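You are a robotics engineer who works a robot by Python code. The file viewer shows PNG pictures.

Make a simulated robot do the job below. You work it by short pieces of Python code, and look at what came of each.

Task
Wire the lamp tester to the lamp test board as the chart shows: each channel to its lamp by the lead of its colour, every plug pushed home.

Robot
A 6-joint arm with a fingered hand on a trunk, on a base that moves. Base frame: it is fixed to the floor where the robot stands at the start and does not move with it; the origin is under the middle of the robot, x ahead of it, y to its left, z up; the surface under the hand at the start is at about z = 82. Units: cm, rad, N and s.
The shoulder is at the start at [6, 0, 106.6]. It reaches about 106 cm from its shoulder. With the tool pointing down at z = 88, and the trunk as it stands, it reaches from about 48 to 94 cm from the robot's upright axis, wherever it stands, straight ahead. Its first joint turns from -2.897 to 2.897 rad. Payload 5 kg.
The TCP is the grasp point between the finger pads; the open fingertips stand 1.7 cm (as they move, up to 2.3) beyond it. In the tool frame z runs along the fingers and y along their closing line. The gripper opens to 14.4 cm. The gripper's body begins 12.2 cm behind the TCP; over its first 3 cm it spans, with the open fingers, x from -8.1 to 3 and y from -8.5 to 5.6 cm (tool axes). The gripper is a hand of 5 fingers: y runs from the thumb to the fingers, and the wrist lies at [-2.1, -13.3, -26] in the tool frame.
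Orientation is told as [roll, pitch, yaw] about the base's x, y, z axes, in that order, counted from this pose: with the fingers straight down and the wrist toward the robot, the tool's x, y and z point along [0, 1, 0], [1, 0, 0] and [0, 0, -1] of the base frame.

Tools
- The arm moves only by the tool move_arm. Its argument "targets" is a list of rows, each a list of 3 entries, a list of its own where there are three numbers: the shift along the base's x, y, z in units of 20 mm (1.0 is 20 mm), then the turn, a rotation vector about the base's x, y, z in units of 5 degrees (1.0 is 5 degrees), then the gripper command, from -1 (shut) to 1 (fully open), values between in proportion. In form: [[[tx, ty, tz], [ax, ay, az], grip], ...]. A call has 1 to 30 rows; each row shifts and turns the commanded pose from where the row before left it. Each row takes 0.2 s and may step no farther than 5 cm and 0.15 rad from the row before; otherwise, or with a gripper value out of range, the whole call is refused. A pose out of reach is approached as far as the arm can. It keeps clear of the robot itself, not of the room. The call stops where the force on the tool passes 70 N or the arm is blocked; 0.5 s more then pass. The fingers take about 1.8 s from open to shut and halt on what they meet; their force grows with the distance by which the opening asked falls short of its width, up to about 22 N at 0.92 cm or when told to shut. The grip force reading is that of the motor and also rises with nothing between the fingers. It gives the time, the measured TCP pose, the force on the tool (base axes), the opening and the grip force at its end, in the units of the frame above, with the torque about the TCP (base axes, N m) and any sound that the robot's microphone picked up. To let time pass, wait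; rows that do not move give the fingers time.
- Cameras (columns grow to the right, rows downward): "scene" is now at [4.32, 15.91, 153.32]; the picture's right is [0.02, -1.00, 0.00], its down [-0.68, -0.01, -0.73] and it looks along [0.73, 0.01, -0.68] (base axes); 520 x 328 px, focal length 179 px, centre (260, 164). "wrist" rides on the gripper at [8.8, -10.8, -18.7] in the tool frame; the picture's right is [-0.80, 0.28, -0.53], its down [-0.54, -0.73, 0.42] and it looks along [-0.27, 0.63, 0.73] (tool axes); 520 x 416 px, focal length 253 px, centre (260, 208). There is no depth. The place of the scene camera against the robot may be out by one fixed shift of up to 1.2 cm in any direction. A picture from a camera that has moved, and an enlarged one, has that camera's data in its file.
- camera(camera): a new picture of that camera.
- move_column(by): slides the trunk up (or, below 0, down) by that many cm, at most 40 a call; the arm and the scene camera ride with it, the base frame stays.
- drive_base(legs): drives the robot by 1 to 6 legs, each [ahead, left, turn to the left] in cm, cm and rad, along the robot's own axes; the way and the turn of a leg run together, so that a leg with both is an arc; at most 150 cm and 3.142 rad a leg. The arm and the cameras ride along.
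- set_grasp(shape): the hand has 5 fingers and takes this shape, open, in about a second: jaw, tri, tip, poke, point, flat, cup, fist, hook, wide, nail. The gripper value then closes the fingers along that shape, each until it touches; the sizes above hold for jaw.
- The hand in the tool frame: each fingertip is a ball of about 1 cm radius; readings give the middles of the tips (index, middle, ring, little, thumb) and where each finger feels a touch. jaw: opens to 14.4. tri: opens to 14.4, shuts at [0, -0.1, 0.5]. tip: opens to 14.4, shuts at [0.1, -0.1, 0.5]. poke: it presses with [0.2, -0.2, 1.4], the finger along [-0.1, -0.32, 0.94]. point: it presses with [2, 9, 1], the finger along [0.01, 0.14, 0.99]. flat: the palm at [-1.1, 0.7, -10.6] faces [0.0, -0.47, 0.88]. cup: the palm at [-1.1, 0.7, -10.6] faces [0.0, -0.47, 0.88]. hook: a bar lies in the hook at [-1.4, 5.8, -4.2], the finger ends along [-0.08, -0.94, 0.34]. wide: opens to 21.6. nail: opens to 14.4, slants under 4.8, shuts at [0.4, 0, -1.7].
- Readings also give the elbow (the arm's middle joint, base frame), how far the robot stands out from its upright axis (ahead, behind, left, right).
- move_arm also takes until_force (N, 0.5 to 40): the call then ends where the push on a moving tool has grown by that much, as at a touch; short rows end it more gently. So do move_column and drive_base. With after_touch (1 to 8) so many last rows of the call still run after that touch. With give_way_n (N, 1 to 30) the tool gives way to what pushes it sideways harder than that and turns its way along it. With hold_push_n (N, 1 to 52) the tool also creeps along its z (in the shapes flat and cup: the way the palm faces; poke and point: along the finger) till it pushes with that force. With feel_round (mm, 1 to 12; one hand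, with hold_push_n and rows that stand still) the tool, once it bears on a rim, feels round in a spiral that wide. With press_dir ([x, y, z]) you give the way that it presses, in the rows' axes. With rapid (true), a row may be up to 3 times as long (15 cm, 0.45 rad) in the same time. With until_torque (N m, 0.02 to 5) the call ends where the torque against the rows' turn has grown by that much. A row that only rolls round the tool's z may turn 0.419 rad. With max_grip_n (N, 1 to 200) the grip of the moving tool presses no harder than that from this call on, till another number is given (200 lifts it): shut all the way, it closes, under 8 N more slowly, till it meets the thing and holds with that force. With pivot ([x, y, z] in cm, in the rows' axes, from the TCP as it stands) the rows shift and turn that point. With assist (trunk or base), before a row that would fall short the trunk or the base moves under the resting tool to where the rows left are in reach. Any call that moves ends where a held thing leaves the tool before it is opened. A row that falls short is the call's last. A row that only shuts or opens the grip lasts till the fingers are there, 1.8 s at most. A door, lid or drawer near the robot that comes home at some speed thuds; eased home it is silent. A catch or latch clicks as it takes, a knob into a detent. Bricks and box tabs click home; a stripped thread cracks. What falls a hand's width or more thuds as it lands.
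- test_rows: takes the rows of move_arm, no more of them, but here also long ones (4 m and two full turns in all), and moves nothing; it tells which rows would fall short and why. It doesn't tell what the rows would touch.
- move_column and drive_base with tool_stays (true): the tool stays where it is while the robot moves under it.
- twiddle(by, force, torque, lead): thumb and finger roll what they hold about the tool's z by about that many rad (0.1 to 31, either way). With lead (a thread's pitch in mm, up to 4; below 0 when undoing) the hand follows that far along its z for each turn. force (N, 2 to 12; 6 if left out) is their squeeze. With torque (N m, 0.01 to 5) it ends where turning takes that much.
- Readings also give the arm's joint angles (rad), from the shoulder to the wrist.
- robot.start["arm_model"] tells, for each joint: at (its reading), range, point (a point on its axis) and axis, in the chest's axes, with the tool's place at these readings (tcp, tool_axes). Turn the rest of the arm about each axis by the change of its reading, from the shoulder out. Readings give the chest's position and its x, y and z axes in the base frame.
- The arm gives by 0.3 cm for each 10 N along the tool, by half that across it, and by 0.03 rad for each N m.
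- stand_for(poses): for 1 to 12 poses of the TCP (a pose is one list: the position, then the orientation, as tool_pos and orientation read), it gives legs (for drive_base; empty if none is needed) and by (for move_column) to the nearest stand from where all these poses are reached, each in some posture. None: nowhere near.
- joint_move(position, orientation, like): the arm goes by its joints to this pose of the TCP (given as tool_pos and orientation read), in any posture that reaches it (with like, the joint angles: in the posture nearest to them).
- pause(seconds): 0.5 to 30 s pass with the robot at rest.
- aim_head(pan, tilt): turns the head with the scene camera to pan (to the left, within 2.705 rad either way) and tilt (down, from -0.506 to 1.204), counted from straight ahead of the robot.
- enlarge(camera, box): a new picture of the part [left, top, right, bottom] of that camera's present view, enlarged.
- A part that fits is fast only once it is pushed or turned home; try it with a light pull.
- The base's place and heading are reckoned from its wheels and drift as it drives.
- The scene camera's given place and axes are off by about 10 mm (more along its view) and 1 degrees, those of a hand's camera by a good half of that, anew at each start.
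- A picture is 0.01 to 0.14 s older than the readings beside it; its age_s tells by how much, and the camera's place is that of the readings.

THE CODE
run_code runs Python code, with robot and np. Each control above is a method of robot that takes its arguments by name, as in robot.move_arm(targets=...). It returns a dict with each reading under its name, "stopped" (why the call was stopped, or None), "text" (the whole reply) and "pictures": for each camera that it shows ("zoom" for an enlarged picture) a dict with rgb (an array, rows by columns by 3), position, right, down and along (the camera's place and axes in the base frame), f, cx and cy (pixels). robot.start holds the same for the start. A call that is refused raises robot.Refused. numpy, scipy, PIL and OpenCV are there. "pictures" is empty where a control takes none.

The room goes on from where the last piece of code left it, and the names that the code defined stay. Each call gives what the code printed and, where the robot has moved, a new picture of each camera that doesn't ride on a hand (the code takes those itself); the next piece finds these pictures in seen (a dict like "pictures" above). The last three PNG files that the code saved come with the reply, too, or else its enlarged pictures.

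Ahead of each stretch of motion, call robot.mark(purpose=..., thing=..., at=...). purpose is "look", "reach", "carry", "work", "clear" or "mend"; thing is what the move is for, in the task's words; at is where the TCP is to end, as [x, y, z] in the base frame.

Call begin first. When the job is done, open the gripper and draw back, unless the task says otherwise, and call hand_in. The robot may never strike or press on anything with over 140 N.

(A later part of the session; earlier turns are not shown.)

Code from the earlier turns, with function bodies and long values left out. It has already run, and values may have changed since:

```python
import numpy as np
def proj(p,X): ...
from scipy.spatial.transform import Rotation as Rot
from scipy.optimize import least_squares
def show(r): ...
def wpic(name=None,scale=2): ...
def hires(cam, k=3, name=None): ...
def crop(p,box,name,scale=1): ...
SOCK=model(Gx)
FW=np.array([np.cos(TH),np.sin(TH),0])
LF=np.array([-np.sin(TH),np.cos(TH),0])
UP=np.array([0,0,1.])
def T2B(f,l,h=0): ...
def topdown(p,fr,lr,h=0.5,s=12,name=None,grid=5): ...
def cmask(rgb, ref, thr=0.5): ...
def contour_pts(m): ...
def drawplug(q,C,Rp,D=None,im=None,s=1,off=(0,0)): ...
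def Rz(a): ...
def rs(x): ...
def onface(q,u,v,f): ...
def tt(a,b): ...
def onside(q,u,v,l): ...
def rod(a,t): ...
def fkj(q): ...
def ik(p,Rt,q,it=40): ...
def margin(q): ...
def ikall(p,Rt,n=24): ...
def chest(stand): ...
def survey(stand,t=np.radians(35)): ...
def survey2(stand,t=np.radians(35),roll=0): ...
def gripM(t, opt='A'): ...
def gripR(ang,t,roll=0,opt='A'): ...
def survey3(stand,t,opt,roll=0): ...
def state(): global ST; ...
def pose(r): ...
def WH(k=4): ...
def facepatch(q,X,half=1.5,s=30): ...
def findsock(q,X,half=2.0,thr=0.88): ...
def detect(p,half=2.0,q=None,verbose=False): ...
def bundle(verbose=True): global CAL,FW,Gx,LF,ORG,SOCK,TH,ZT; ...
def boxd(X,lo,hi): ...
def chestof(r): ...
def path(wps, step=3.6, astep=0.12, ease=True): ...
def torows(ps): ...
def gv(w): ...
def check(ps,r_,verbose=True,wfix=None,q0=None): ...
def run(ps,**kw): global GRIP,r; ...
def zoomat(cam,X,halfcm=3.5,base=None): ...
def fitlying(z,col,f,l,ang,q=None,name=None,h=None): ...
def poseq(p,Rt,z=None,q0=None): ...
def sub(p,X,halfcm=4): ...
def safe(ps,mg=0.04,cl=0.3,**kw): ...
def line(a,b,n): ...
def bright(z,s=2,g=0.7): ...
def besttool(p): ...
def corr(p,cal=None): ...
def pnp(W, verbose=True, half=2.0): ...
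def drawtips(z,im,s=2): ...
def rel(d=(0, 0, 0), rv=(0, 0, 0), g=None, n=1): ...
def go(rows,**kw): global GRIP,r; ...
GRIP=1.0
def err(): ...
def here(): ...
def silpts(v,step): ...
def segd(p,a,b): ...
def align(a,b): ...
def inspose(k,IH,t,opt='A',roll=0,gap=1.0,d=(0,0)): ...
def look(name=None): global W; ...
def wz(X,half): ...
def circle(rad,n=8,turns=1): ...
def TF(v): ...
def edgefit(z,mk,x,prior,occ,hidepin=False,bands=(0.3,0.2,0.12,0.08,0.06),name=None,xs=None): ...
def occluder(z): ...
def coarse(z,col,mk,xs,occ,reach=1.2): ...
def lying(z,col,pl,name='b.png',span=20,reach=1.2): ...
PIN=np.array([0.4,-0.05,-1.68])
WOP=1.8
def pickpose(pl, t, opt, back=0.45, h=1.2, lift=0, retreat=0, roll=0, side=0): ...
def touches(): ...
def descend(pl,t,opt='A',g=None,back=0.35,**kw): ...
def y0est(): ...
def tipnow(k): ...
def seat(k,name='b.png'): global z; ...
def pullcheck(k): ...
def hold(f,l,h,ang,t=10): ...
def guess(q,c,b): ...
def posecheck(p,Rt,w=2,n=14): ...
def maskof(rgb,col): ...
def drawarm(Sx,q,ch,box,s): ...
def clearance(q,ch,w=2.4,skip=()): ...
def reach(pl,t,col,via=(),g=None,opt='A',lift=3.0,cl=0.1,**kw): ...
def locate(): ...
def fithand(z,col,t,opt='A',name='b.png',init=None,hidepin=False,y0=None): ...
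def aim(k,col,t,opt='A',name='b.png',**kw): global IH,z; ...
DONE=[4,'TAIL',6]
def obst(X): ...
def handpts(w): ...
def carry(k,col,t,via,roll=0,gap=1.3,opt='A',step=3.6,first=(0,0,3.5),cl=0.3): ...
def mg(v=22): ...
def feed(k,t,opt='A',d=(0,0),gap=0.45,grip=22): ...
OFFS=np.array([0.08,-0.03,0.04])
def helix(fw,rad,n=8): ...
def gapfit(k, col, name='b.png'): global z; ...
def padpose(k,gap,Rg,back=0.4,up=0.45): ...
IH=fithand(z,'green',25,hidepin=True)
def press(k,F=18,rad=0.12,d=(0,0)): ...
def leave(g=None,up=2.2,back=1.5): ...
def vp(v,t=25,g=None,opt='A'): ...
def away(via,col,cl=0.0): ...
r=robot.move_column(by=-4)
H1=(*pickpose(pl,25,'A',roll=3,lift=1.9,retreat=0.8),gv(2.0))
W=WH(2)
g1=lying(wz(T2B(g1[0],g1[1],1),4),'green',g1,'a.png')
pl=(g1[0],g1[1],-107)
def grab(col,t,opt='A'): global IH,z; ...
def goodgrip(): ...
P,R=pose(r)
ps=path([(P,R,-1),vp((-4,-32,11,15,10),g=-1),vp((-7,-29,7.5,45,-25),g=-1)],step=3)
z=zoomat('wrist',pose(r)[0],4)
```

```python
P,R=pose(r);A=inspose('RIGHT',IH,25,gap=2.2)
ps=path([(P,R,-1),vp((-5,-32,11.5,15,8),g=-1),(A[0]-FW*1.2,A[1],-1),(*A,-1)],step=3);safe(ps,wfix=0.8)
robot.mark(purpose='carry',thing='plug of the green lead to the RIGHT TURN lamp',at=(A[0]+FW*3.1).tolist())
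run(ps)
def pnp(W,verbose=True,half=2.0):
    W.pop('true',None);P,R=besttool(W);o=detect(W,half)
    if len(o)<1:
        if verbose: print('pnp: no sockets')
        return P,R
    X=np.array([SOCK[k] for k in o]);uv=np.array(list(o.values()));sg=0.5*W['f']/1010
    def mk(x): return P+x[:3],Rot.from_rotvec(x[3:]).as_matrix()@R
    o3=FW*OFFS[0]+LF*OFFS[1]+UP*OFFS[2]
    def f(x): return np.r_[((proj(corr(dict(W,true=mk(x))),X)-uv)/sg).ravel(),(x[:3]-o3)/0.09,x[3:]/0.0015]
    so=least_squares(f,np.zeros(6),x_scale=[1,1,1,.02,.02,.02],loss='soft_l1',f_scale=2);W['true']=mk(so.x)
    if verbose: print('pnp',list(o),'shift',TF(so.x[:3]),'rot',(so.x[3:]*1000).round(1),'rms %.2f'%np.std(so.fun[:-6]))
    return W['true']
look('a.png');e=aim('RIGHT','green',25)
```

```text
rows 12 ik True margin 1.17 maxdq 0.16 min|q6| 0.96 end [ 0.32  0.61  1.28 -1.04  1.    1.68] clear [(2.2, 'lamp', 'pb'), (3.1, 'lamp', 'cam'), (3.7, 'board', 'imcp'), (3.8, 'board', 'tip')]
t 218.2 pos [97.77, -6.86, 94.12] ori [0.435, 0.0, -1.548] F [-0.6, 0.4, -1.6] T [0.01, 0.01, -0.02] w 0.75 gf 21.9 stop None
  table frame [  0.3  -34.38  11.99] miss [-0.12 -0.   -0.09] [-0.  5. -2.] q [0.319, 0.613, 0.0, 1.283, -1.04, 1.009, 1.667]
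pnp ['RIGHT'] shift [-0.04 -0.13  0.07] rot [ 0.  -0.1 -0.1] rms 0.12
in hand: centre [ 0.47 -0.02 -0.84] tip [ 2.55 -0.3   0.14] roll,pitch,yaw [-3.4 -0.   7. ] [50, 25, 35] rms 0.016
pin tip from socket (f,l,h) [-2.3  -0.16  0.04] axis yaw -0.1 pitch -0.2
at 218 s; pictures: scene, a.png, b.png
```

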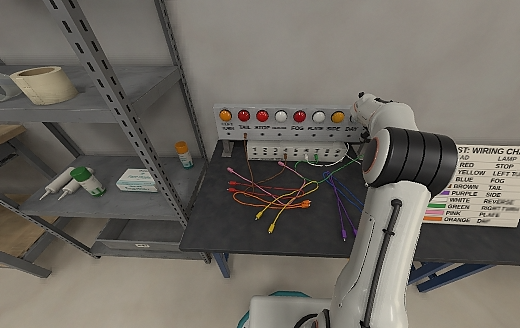

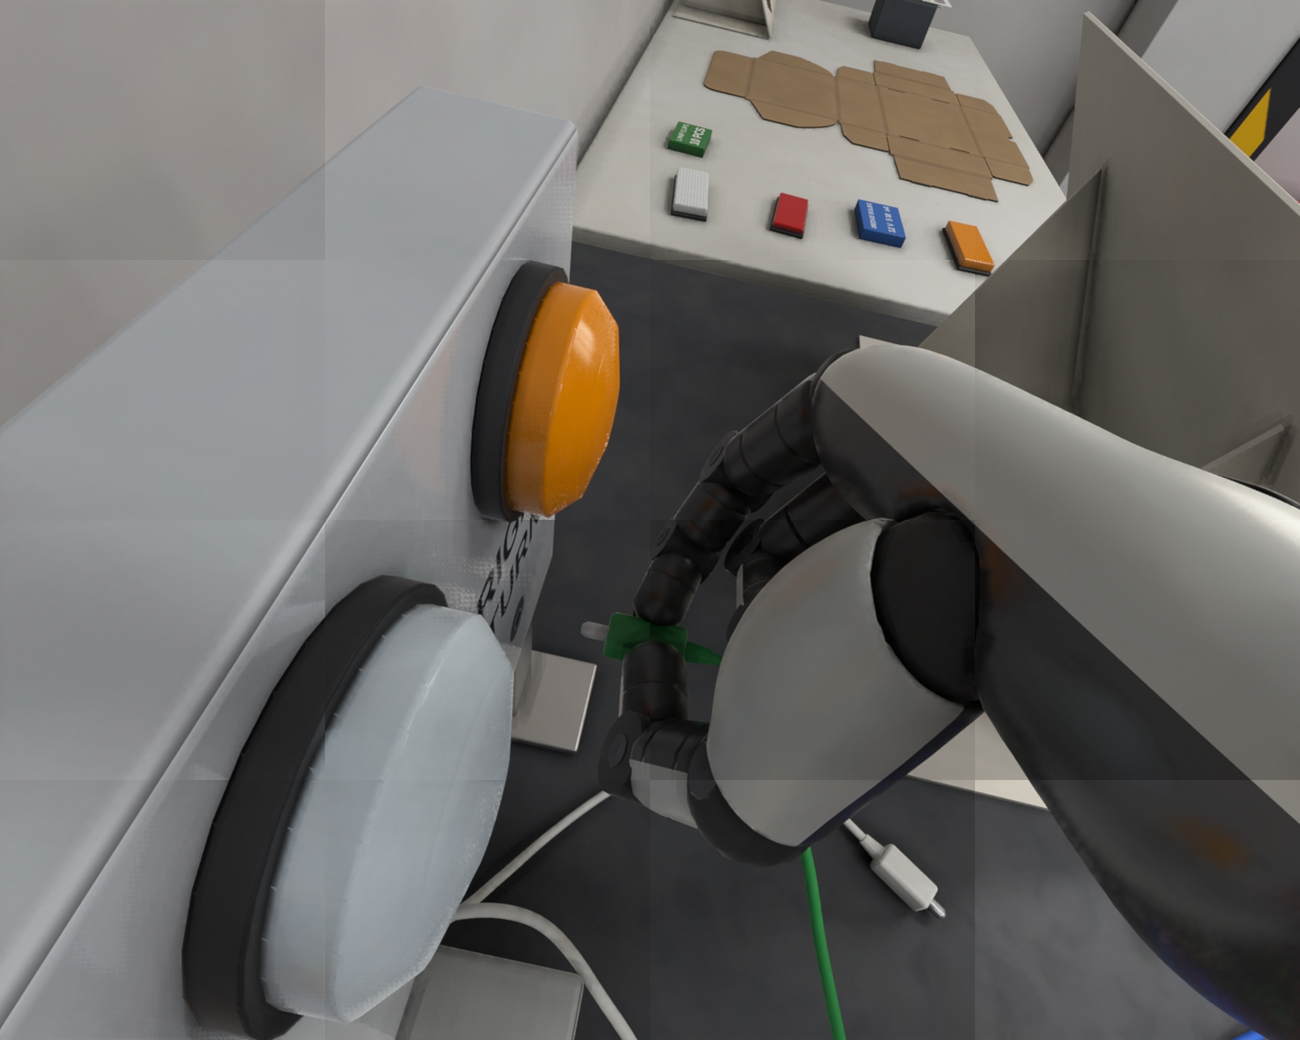

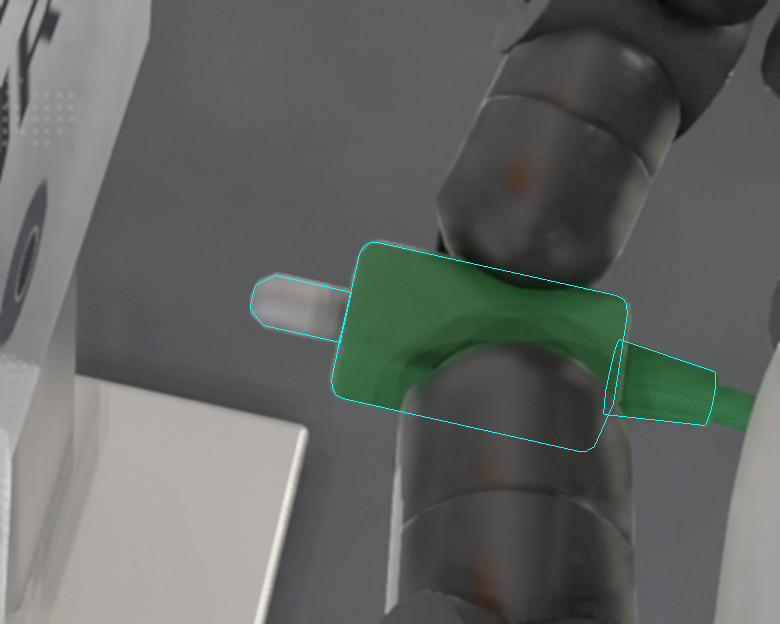

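```python
def plugin(k,col,t=25,d=(0,0),dp=(0.06,0)):
    e=feed(k,t,d=d)
    if not(e[0]>0.05 and r['grasp_force']>14):
        seat(k);print('not pressed');return False
    s=press(k,18,d=dp)
    if s: pullcheck(k);DONE.append(k)
    gapfit(k,col);return s
def pullcheck(k):
    p0=pose(r)[0];go(rel(n=5),hold_push_n=2,press_dir=(-FW).tolist())
    print('  pull',TF(r['contact_force']),'moved',TF(pose(r)[0]-p0))
s=plugin('RIGHT','green')
```

```text
t 221.0 pos [100.31, -6.39, 94.1] ori [0.442, 0.002, -1.547] F [-0.6, -1.5, -1.3] T [0.02, 0.0, -0.03] w 0.69 gf 21.1 stop stopped in row 12: the force on the tool changed by as much as was asked; the commanded pose now lies on the row's line, as far along as the tool got
  pinch [  2.53 -34.2   13.66] tips [0.71, 1.32, -1.5] [0.16, -1.41, -1.79] touch [[0.47, 0.58, -1.32], None, None, None, [0.09, -0.67, -1.5]] []
  tip at [ 0.35  0.1  -0.02] F [-0.81 -1.4  -1.3 ]
t 224.0 pos [101.37, -6.17, 94.15] ori [0.445, 0.003, -1.551] F [-15.7, -3.7, 0.2] T [0.05, -0.23, -0.04] w 0.74 gf 21.0 stop None
  pinch [  3.61 -34.14  13.71] tips [0.38, 1.27, -1.53] [-0.01, -1.56, -1.91] touch [[0.06, 0.67, -1.08], None, None, None, [-0.35, -0.59, -1.45]] ['mean force: [-16.12, -3.68, 0.38]', 'heard: snap']
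  tip at [1.43 0.15 0.03] F [-16.07  -1.35   0.2 ] SNAP
t 225.2 pos [101.08, -6.2, 94.24] ori [0.442, -0.001, -1.545] F [5.2, -0.9, -0.9] T [0.02, 0.06, -0.04] w 0.66 gf 20.9 stop None
  pinch [  3.32 -34.12  13.8 ] tips [0.38, 1.27, -1.53] [0.2, -1.52, -1.93] touch [[0.2, 0.58, -1.33], None, None, None, [0.05, -0.74, -1.43]] ['mean force: [-0.31, -2.65, -0.45]']
  pull [ 5.01 -1.65 -0.9 ] moved [-0.29  0.01  0.09]
pnp: no sockets
  gap -0.08 roll,pitch,yaw [ 0.9 -0.1 -0.7] [14, 7, 0] rms 0.017
at 225 s; pictures: scene, b.png
```

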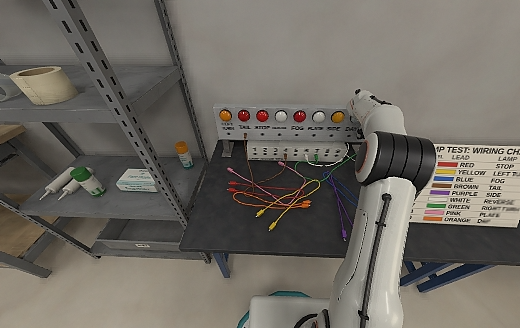

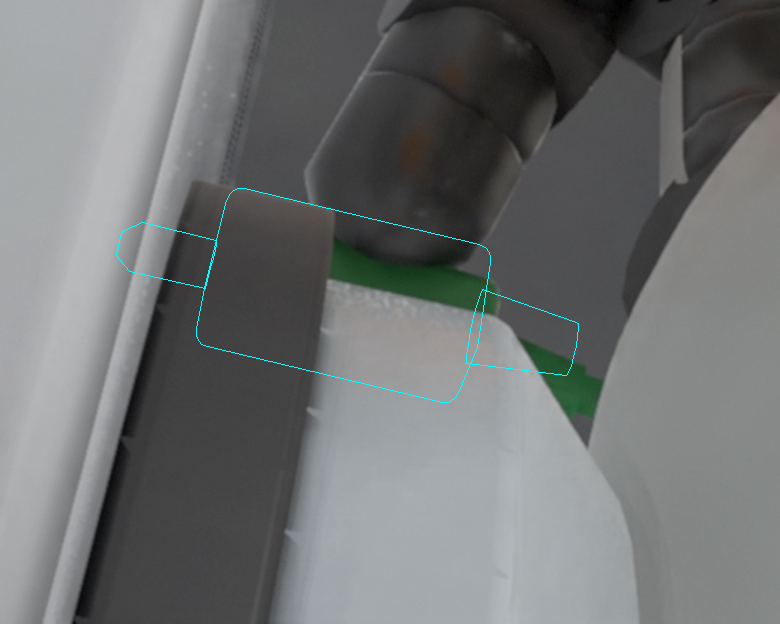

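```python
S=hires('scene',6);topdown(S,(-48,10),(-35,45),s=18,name='a.png')
crop(S,(1250,800,2300,1500),'b.png',1.4)
```

```text
at 225 s; pictures: a.png, b.png
```

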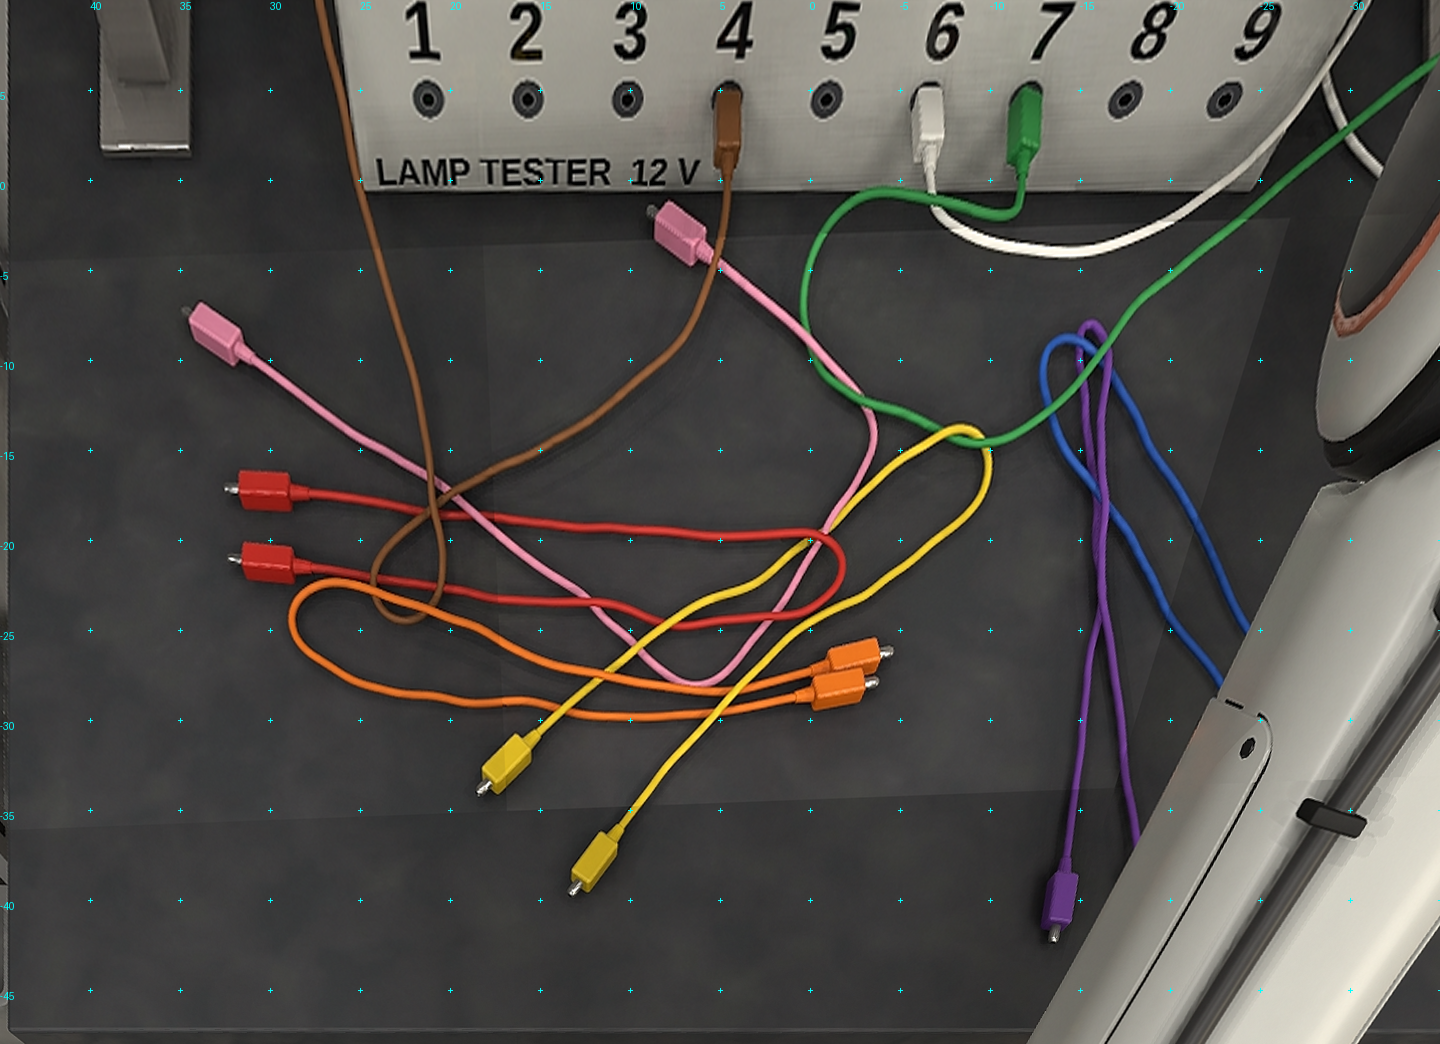

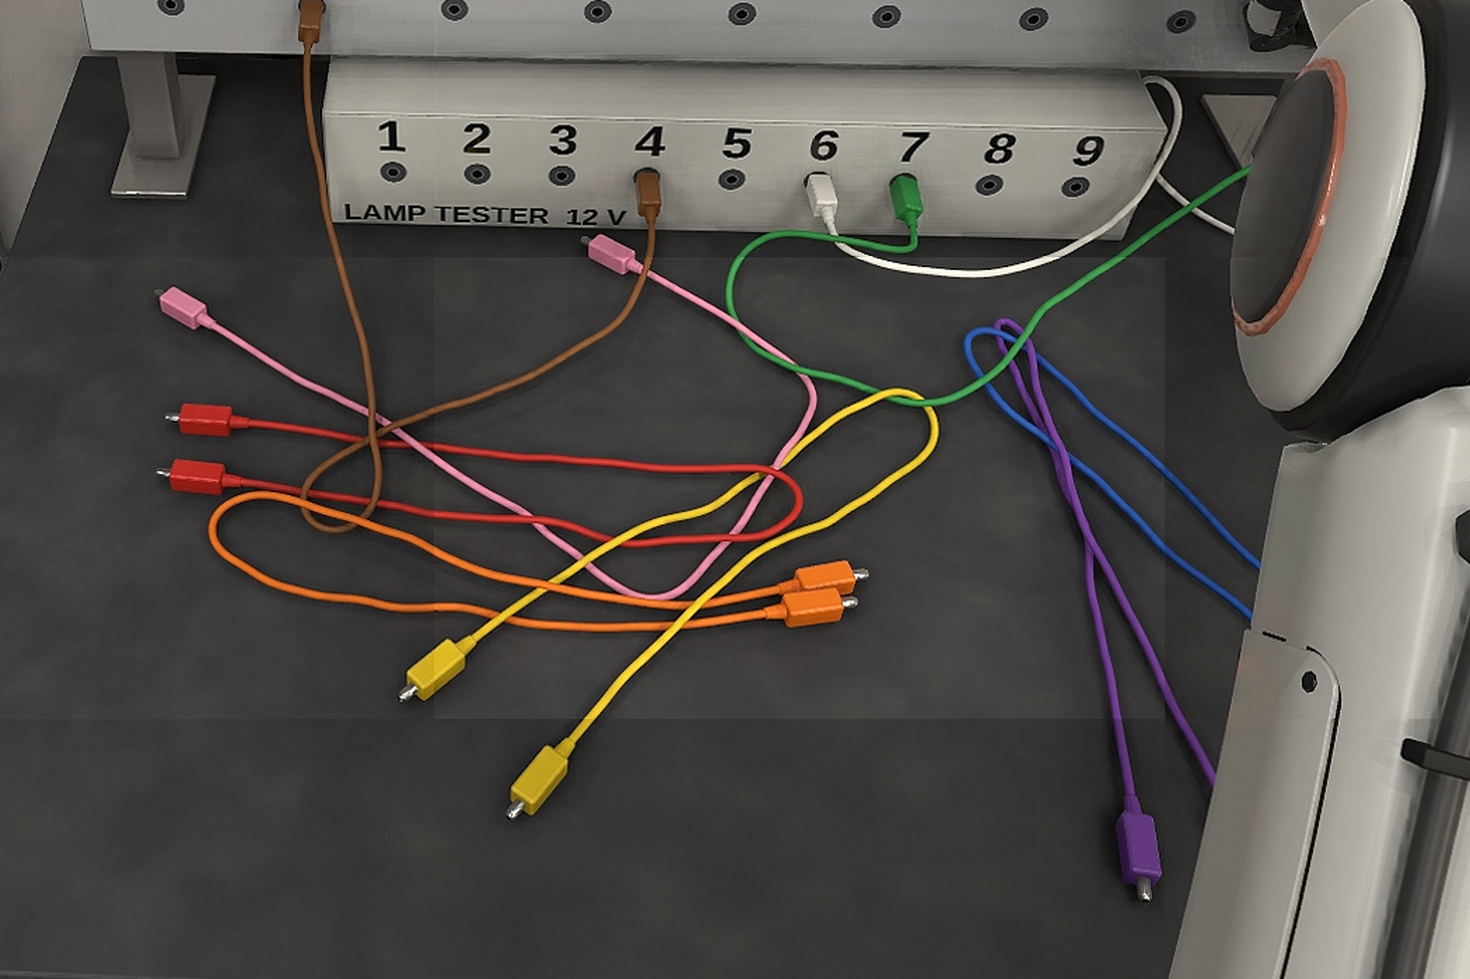

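```python
w2=(-14.5,-31.6,138)
rv=lambda pl:(pl[0],pl[1],pl[2]-180)
pre,wp=leave();g=gv(2.0);H1=pickpose(rv(w2),12,'A',lift=3.5,back=0)
ps=pre+path(wp+[vp((-6,-33.5,17,-15,20)),vp((-13,-31,11,-38,14)),(*H1,g)])[1:];safe(ps,cl=0.0,wfix=1.9)
robot.mark(purpose='mend',thing='loose plug of the white lead',at=pickpose(rv(w2),12,'A',back=0)[0].tolist())
run(ps);look('a.png');w2=lying(wz(T2B(w2[0],w2[1],1),4),'white',w2,reach=2)
```

```text
rows 12 ik True margin 1.10 maxdq 0.11 min|q6| 1.06 end [ 0.28  0.64  1.41 -1.15  1.57  1.91] clear [(0.2, 'plug', 'itip'), (0.5, 'board', 'tip'), (0.6, 'board', 'tmid'), (0.6, 'board', 'ttip')]
t 229.3 pos [82.49, -6.38, 84.87] ori [0.21, -0.001, -2.159] F [-0.8, 0.1, 0.9] T [0.01, 0.0, -0.01] w 2.0 gf 0.1 stop None
  table frame [-14.74 -31.66   2.74] miss [-0.17 -0.08 -0.23] [-1.  0. -3.] q [0.278, 0.639, 0.0, 1.419, -1.148, 1.564, 1.911]
pnp: no sockets
white lies at [-14.86 -31.85] angle 144.7 [63, 29, 0] rms 0.008
at 229 s; pictures: scene, a.png, b.png
```

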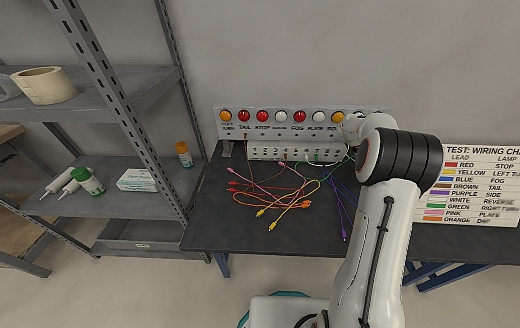

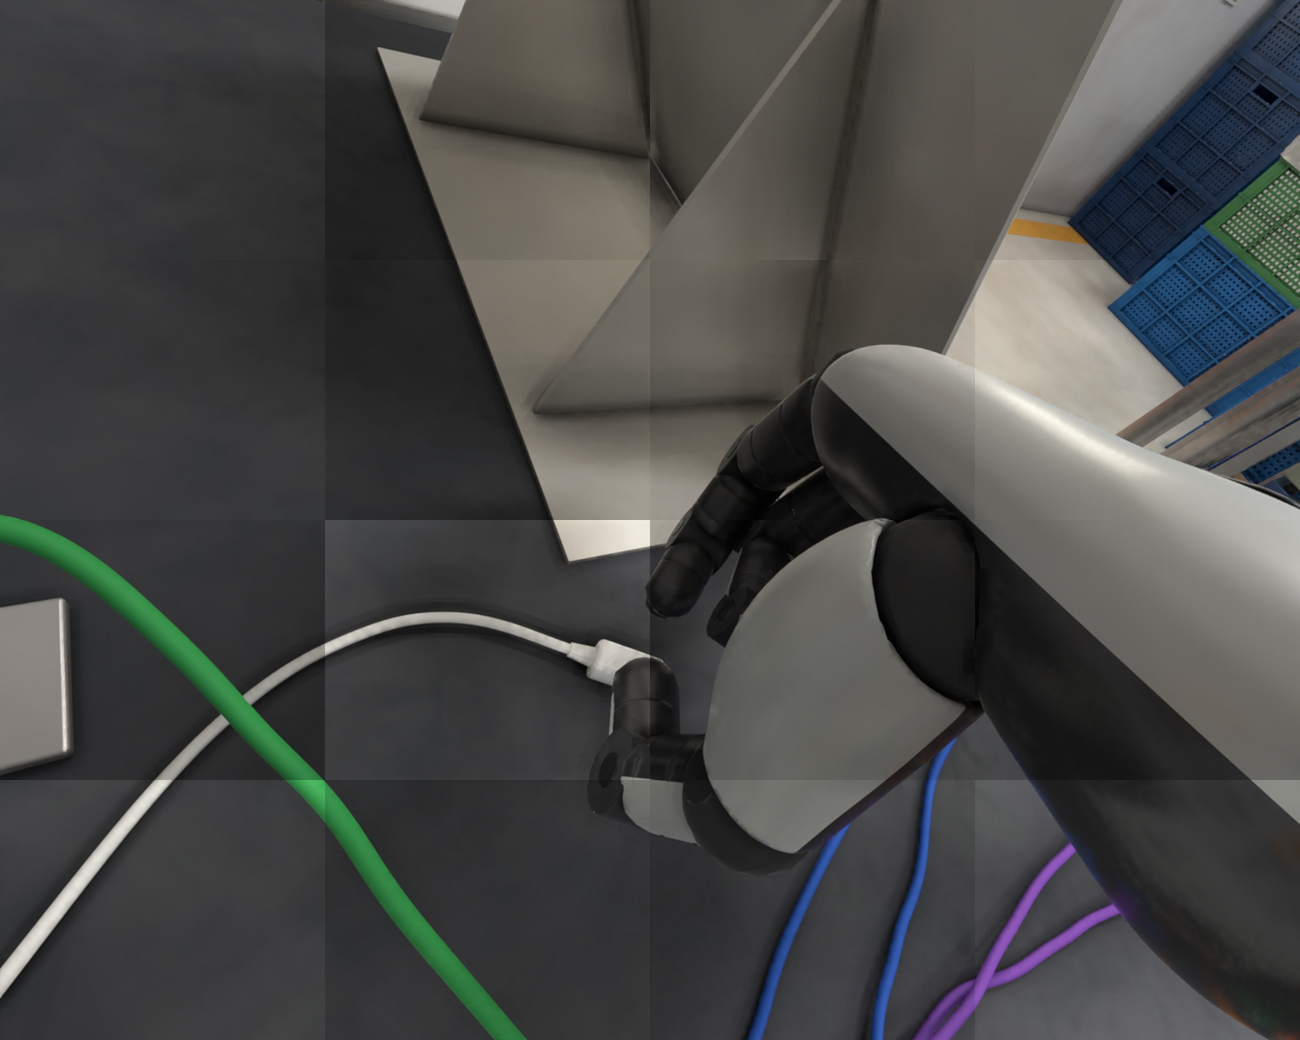

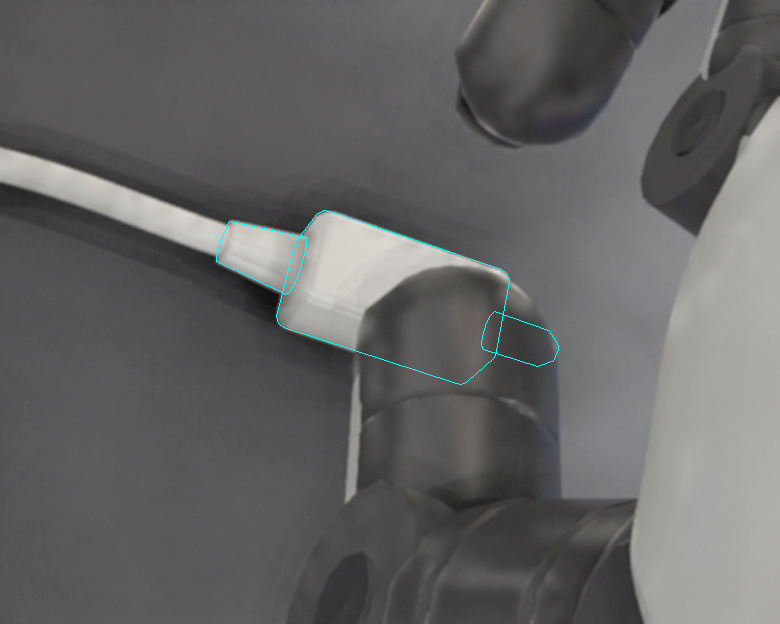

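```python
import inspect
print(here(), GRIP, DONE, w2)
S=hires('scene',6)
topdown(S,(-50,8),(-45,45),s=14,name='td.png')
```

```text
(array([82.49, -6.38, 84.87]), array([[ 0.81, -0.55,  0.17],
       [-0.54, -0.83, -0.12],
       [ 0.21,  0.  , -0.98]]), -0.7132616487455197) -0.7132616487455197 [4, 'TAIL', 6, 7, 'RIGHT'] (np.float64(-14.858326800267912), np.float64(-31.848797755257294), np.float64(144.69495910004605))
at 229 s; pictures: td.png
```

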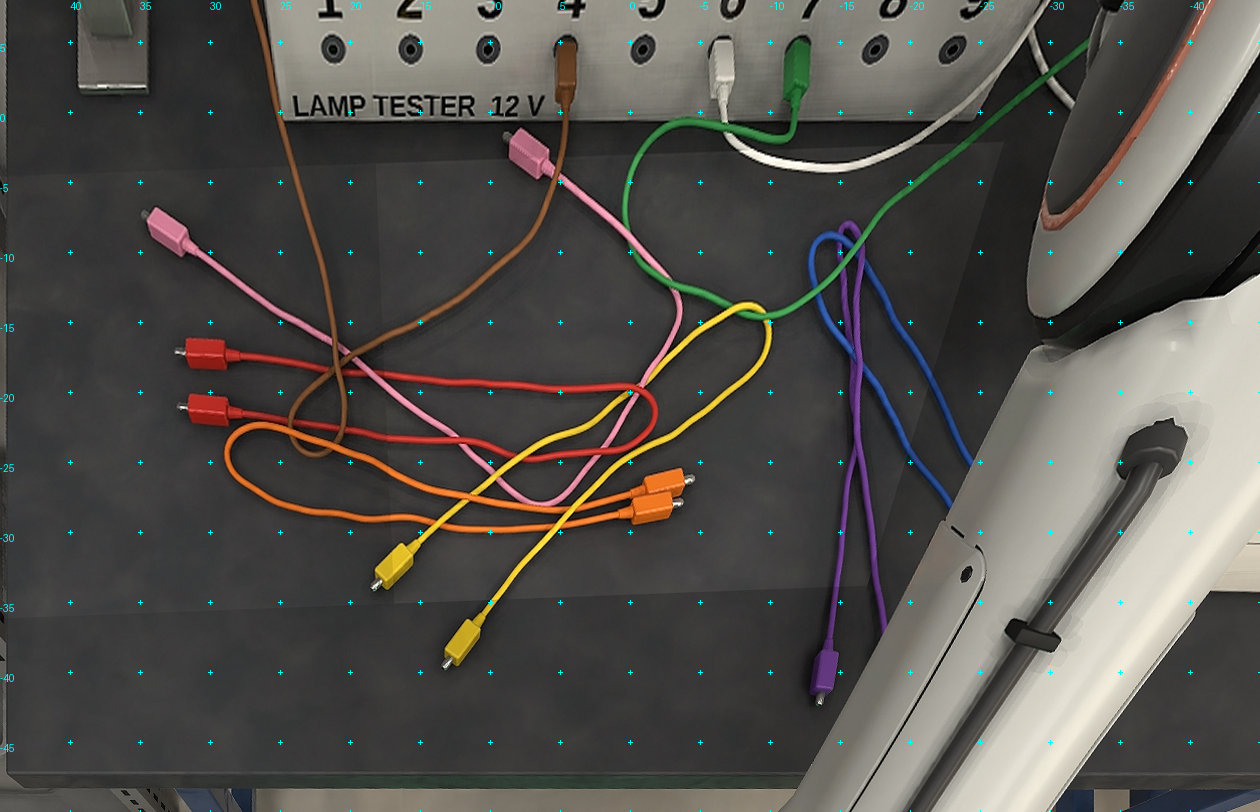

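```python
look('a.png')
from PIL import Image
Image.fromarray(S['rgb']).resize((1560,984),Image.LANCZOS).save('s.png')
w2=lying(zoomat('wrist',T2B(w2[0],w2[1],0.6),4),'white',w2)
print(w2)
print(PIN,WOP,OFFS)
```

```text
pnp: no sockets
white lies at [-14.85 -31.85] angle 144.7 [64, 29, 0] rms 0.008
(np.float64(-14.8548873655619), np.float64(-31.84997546074228), np.float64(144.69662887859153))
[ 0.4  -0.05 -1.68] 1.8 [ 0.08 -0.03  0.04]
at 229 s; pictures: a.png, s.png, b.png
```

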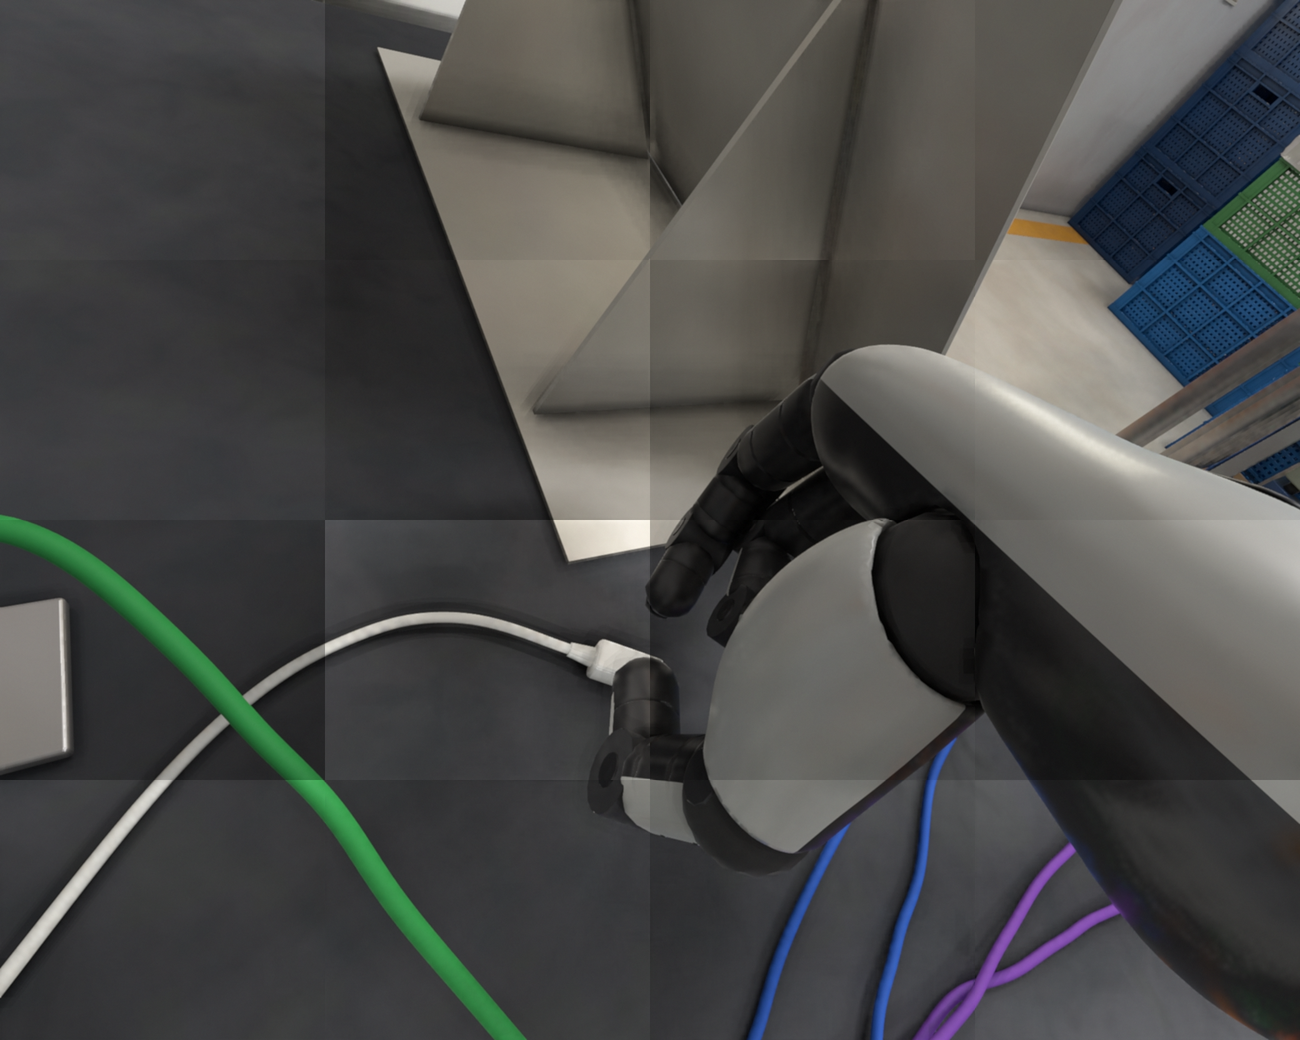

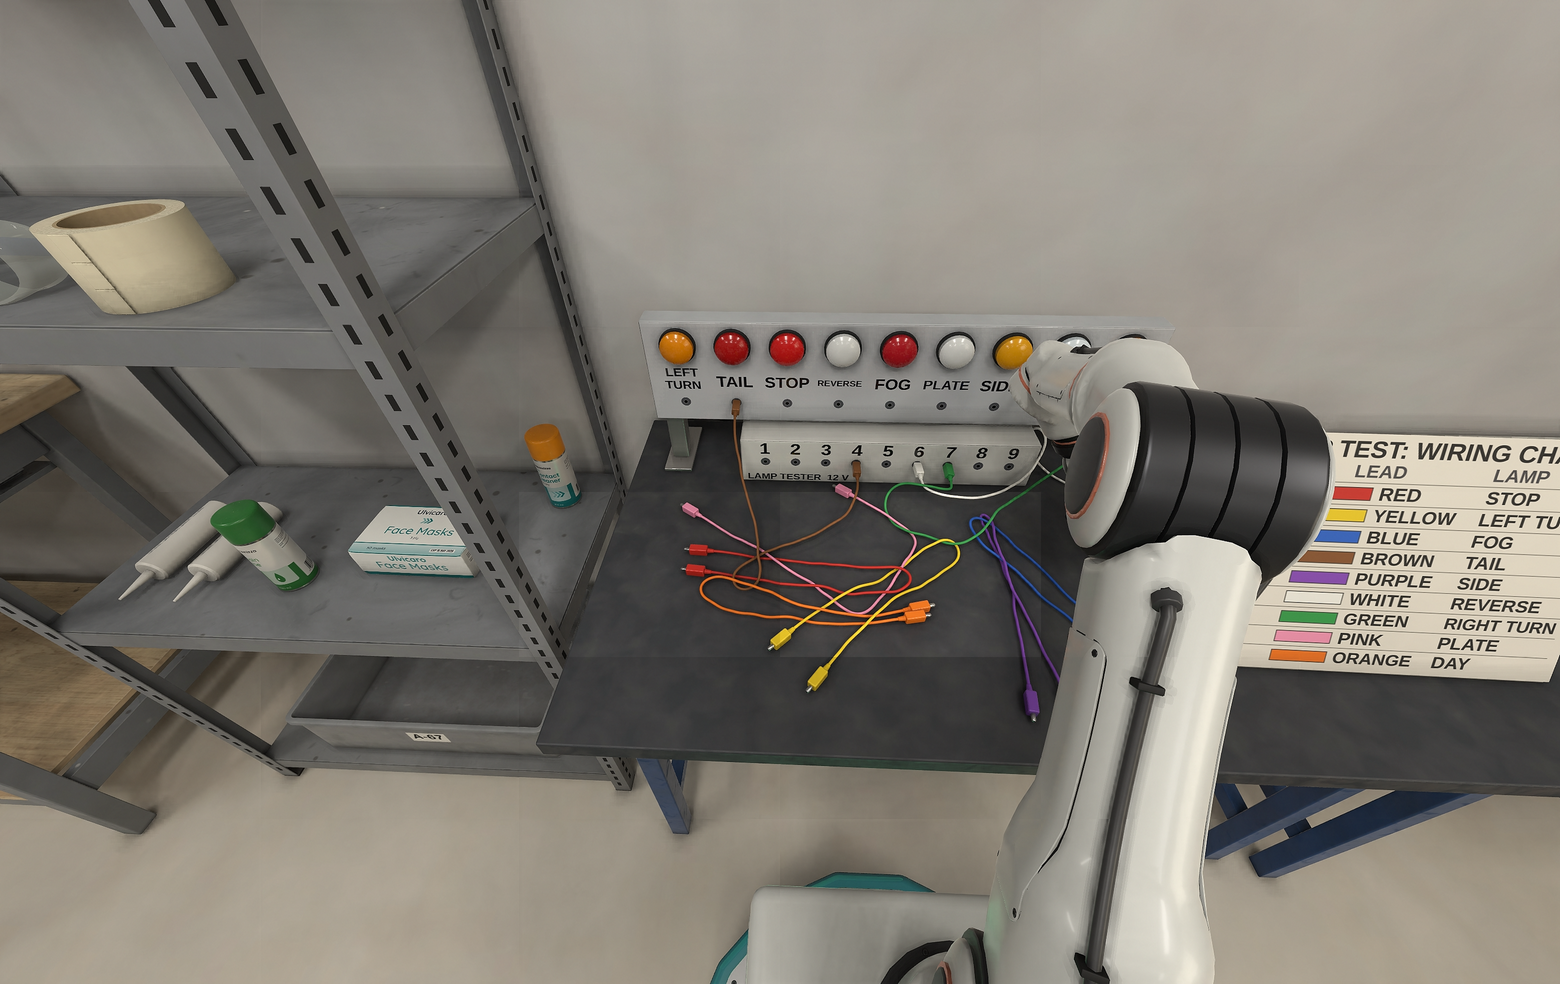

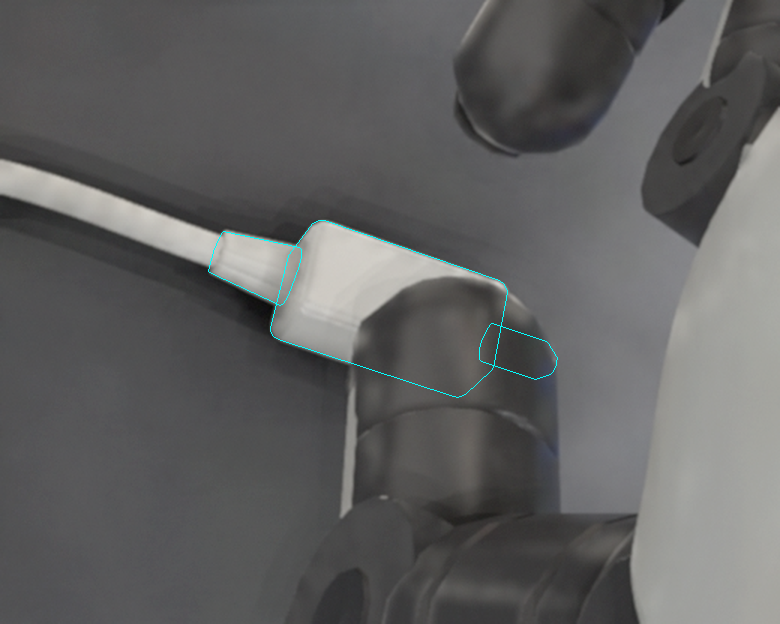

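```python
robot.mark(purpose='mend',thing='loose plug of the white lead',at=pickpose(rv(w2),12,'A',back=0)[0].tolist())
descend(rv(w2),12,back=0,g=gv(2.0))
go(rel(g=-1,n=3),max_grip_n=mg(20));print(touches())
look('a.png')
z=zoomat('wrist',pose(r)[0],3.5);bright(z,1.5).save('b.png')
```

```text
rows 10 ik True margin 1.03 maxdq 0.08 min|q6| 1.37 end [ 0.28  0.64  1.52 -1.14  1.37  1.97] clear [(0.8, 'table', 'idip'), (2.1, 'table', 'mdip'), (2.4, 'table', 'mpip'), (2.4, 'table', 'rdip')]
t 232.5 pos [82.24, -6.43, 81.38] ori [0.207, 0.0, -2.039] F [-0.4, 0.7, 0.6] T [0.02, -0.01, -0.01] w 2.01 gf 0.0 stop stopped in row 10: the force on the tool changed by as much as was asked; the commanded pose now lies on the row's line, as far along as the tool got
  table frame [-15.   -31.67  -0.75] miss [-0.11  0.18  0.33] [1. 2. 0.] q [0.284, 0.632, 0.0, 1.524, -1.134, 1.379, 1.96]
  pinch [-14.93 -31.66   0.98] touches [] [0.39, 2.01, -1.58] [0.32, -2.16, -1.81]
t 233.6 pos [82.24, -6.44, 81.35] ori [0.207, 0.0, -2.039] F [0.4, 0.2, 0.1] T [-0.02, 0.0, 0.0] w 1.06 gf 20.2 stop None
  pinch [-14.93 -31.67   0.95] tips [0.44, 1.3, -1.67] [0.27, -1.58, -1.88] touch [[0.2, 0.52, -1.29], None, None, None, [0.01, -0.71, -1.49]] ['mean force: [-0.32, -0.02, 0.61]']
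[(0, array([-15.36, -32.07,   0.53])), (4, array([-14.83, -30.93,   0.68]))]
pnp: no sockets
at 234 s; pictures: scene, a.png, b.png
```

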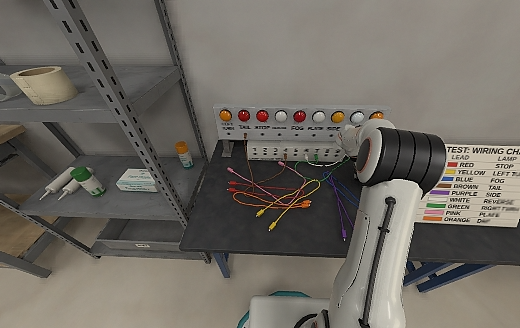

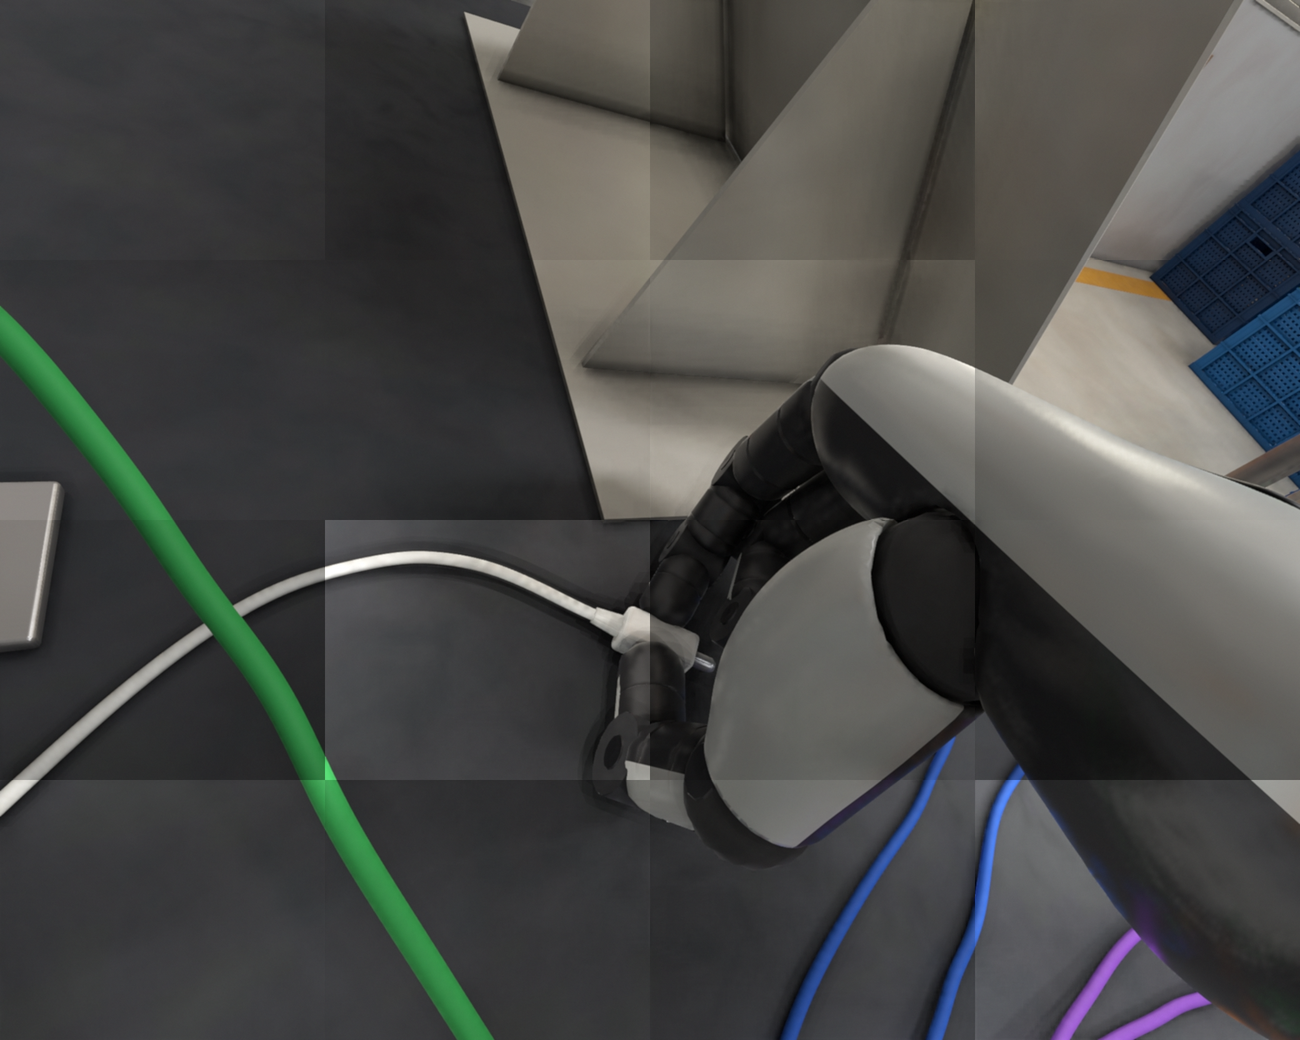

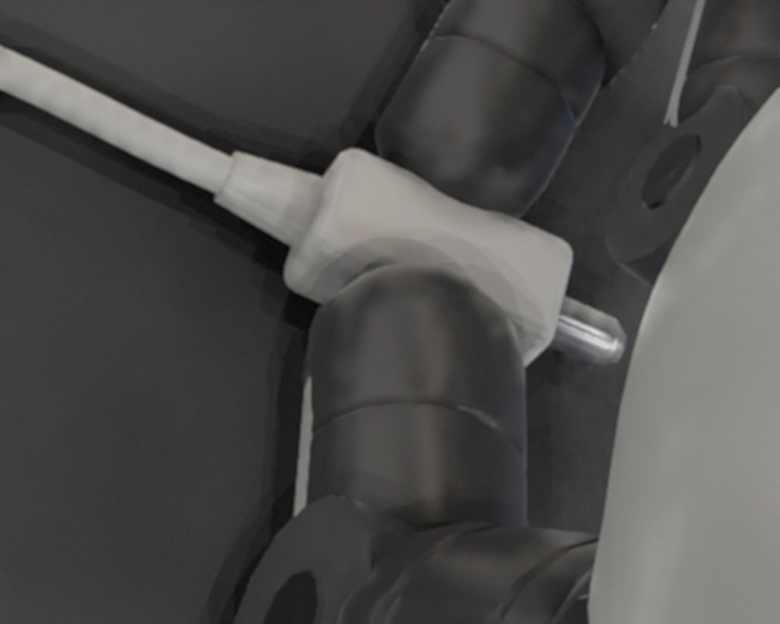

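```python
P,R=pose(r)
for end in [(-40,2,6,-45,5),(-40,2,6,-60,5),(-41,-2,1,-50,5),(-41,-2,1,-50,12),(-41,-2,1,-50,0),(-41,0,1,-65,10),(-40,10,14,-45,5),(-40,10,14,-45,12)]:
    wp=[(P,R,-1),(P+UP*3.5-FW*0.8+LF*0.8,R,-1),hold(-25,-22,10,-38,10),hold(*end)]
    print(end);check(path(wp),r,wfix=1)
```

```text
(-40, 2, 6, -45, 5)
rows 15 ik True margin 0.38 maxdq 0.08 min|q6| 1.38 end [-0.37  0.06  2.18 -0.87  1.79  2.33] clear [(1.1, 'table', 'idip'), (2.4, 'table', 'mdip'), (2.7, 'table', 'mpip'), (2.7, 'table', 'rdip')]
(-40, 2, 6, -60, 5)
rows 15 ik True margin 0.45 maxdq 0.08 min|q6| 1.38 end [-0.3   0.12  2.12 -0.79  1.86  2.44] clear [(1.1, 'table', 'idip'), (2.4, 'table', 'mdip'), (2.7, 'table', 'mpip'), (2.7, 'table', 'rdip')]
(-41, -2, 1, -50, 5)
rows 14 ik True margin 0.30 maxdq 0.09 min|q6| 1.38 end [-0.26  0.12  2.26 -0.81  1.61  2.44] clear [(1.1, 'table', 'idip'), (2.4, 'table', 'mdip'), (2.7, 'table', 'mpip'), (2.7, 'table', 'rdip')]
(-41, -2, 1, -50, 12)
rows 14 ik True margin 0.26 maxdq 0.10 min|q6| 1.38 end [-0.33  0.11  2.3  -0.86  1.58  2.6 ] clear [(1.1, 'table', 'idip'), (2.4, 'table', 'mdip'), (2.7, 'table', 'mpip'), (2.7, 'table', 'rdip')]
(-41, -2, 1, -50, 0)
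rows 14 ik True margin 0.33 maxdq 0.08 min|q6| 1.38 end [-0.21  0.14  2.23 -0.78  1.64  2.32] clear [(1.1, 'table', 'idip'), (2.4, 'table', 'mdip'), (2.7, 'table', 'mpip'), (2.7, 'table', 'rdip')]
(-41, 0, 1, -65, 10)
rows 15 ik True margin 0.34 maxdq 0.10 min|q6| 1.38 end [-0.29  0.19  2.19 -0.74  1.68  2.67] clear [(1.1, 'table', 'idip'), (2.4, 'table', 'mdip'), (2.7, 'table', 'mpip'), (2.7, 'table', 'rdip')]
(-40, 10, 14, -45, 5)
rows 17 ik True margin 0.51 maxdq 0.08 min|q6| 1.38 end [-0.54  0.05  1.98 -0.96  2.15  2.22] clear [(1.1, 'table', 'idip'), (2.4, 'table', 'mdip'), (2.7, 'table', 'mpip'), (2.7, 'table', 'rdip')]
(-40, 10, 14, -45, 12)
rows 16 ik True margin 0.48 maxdq 0.09 min|q6| 1.38 end [-0.61  0.04  2.01 -1.    2.12  2.36] clear [(1.1, 'table', 'idip'), (2.4, 'table', 'mdip'), (2.7, 'table', 'mpip'), (2.7, 'table', 'rdip')]
at 234 s; pictures: none, as the robot has not moved
```

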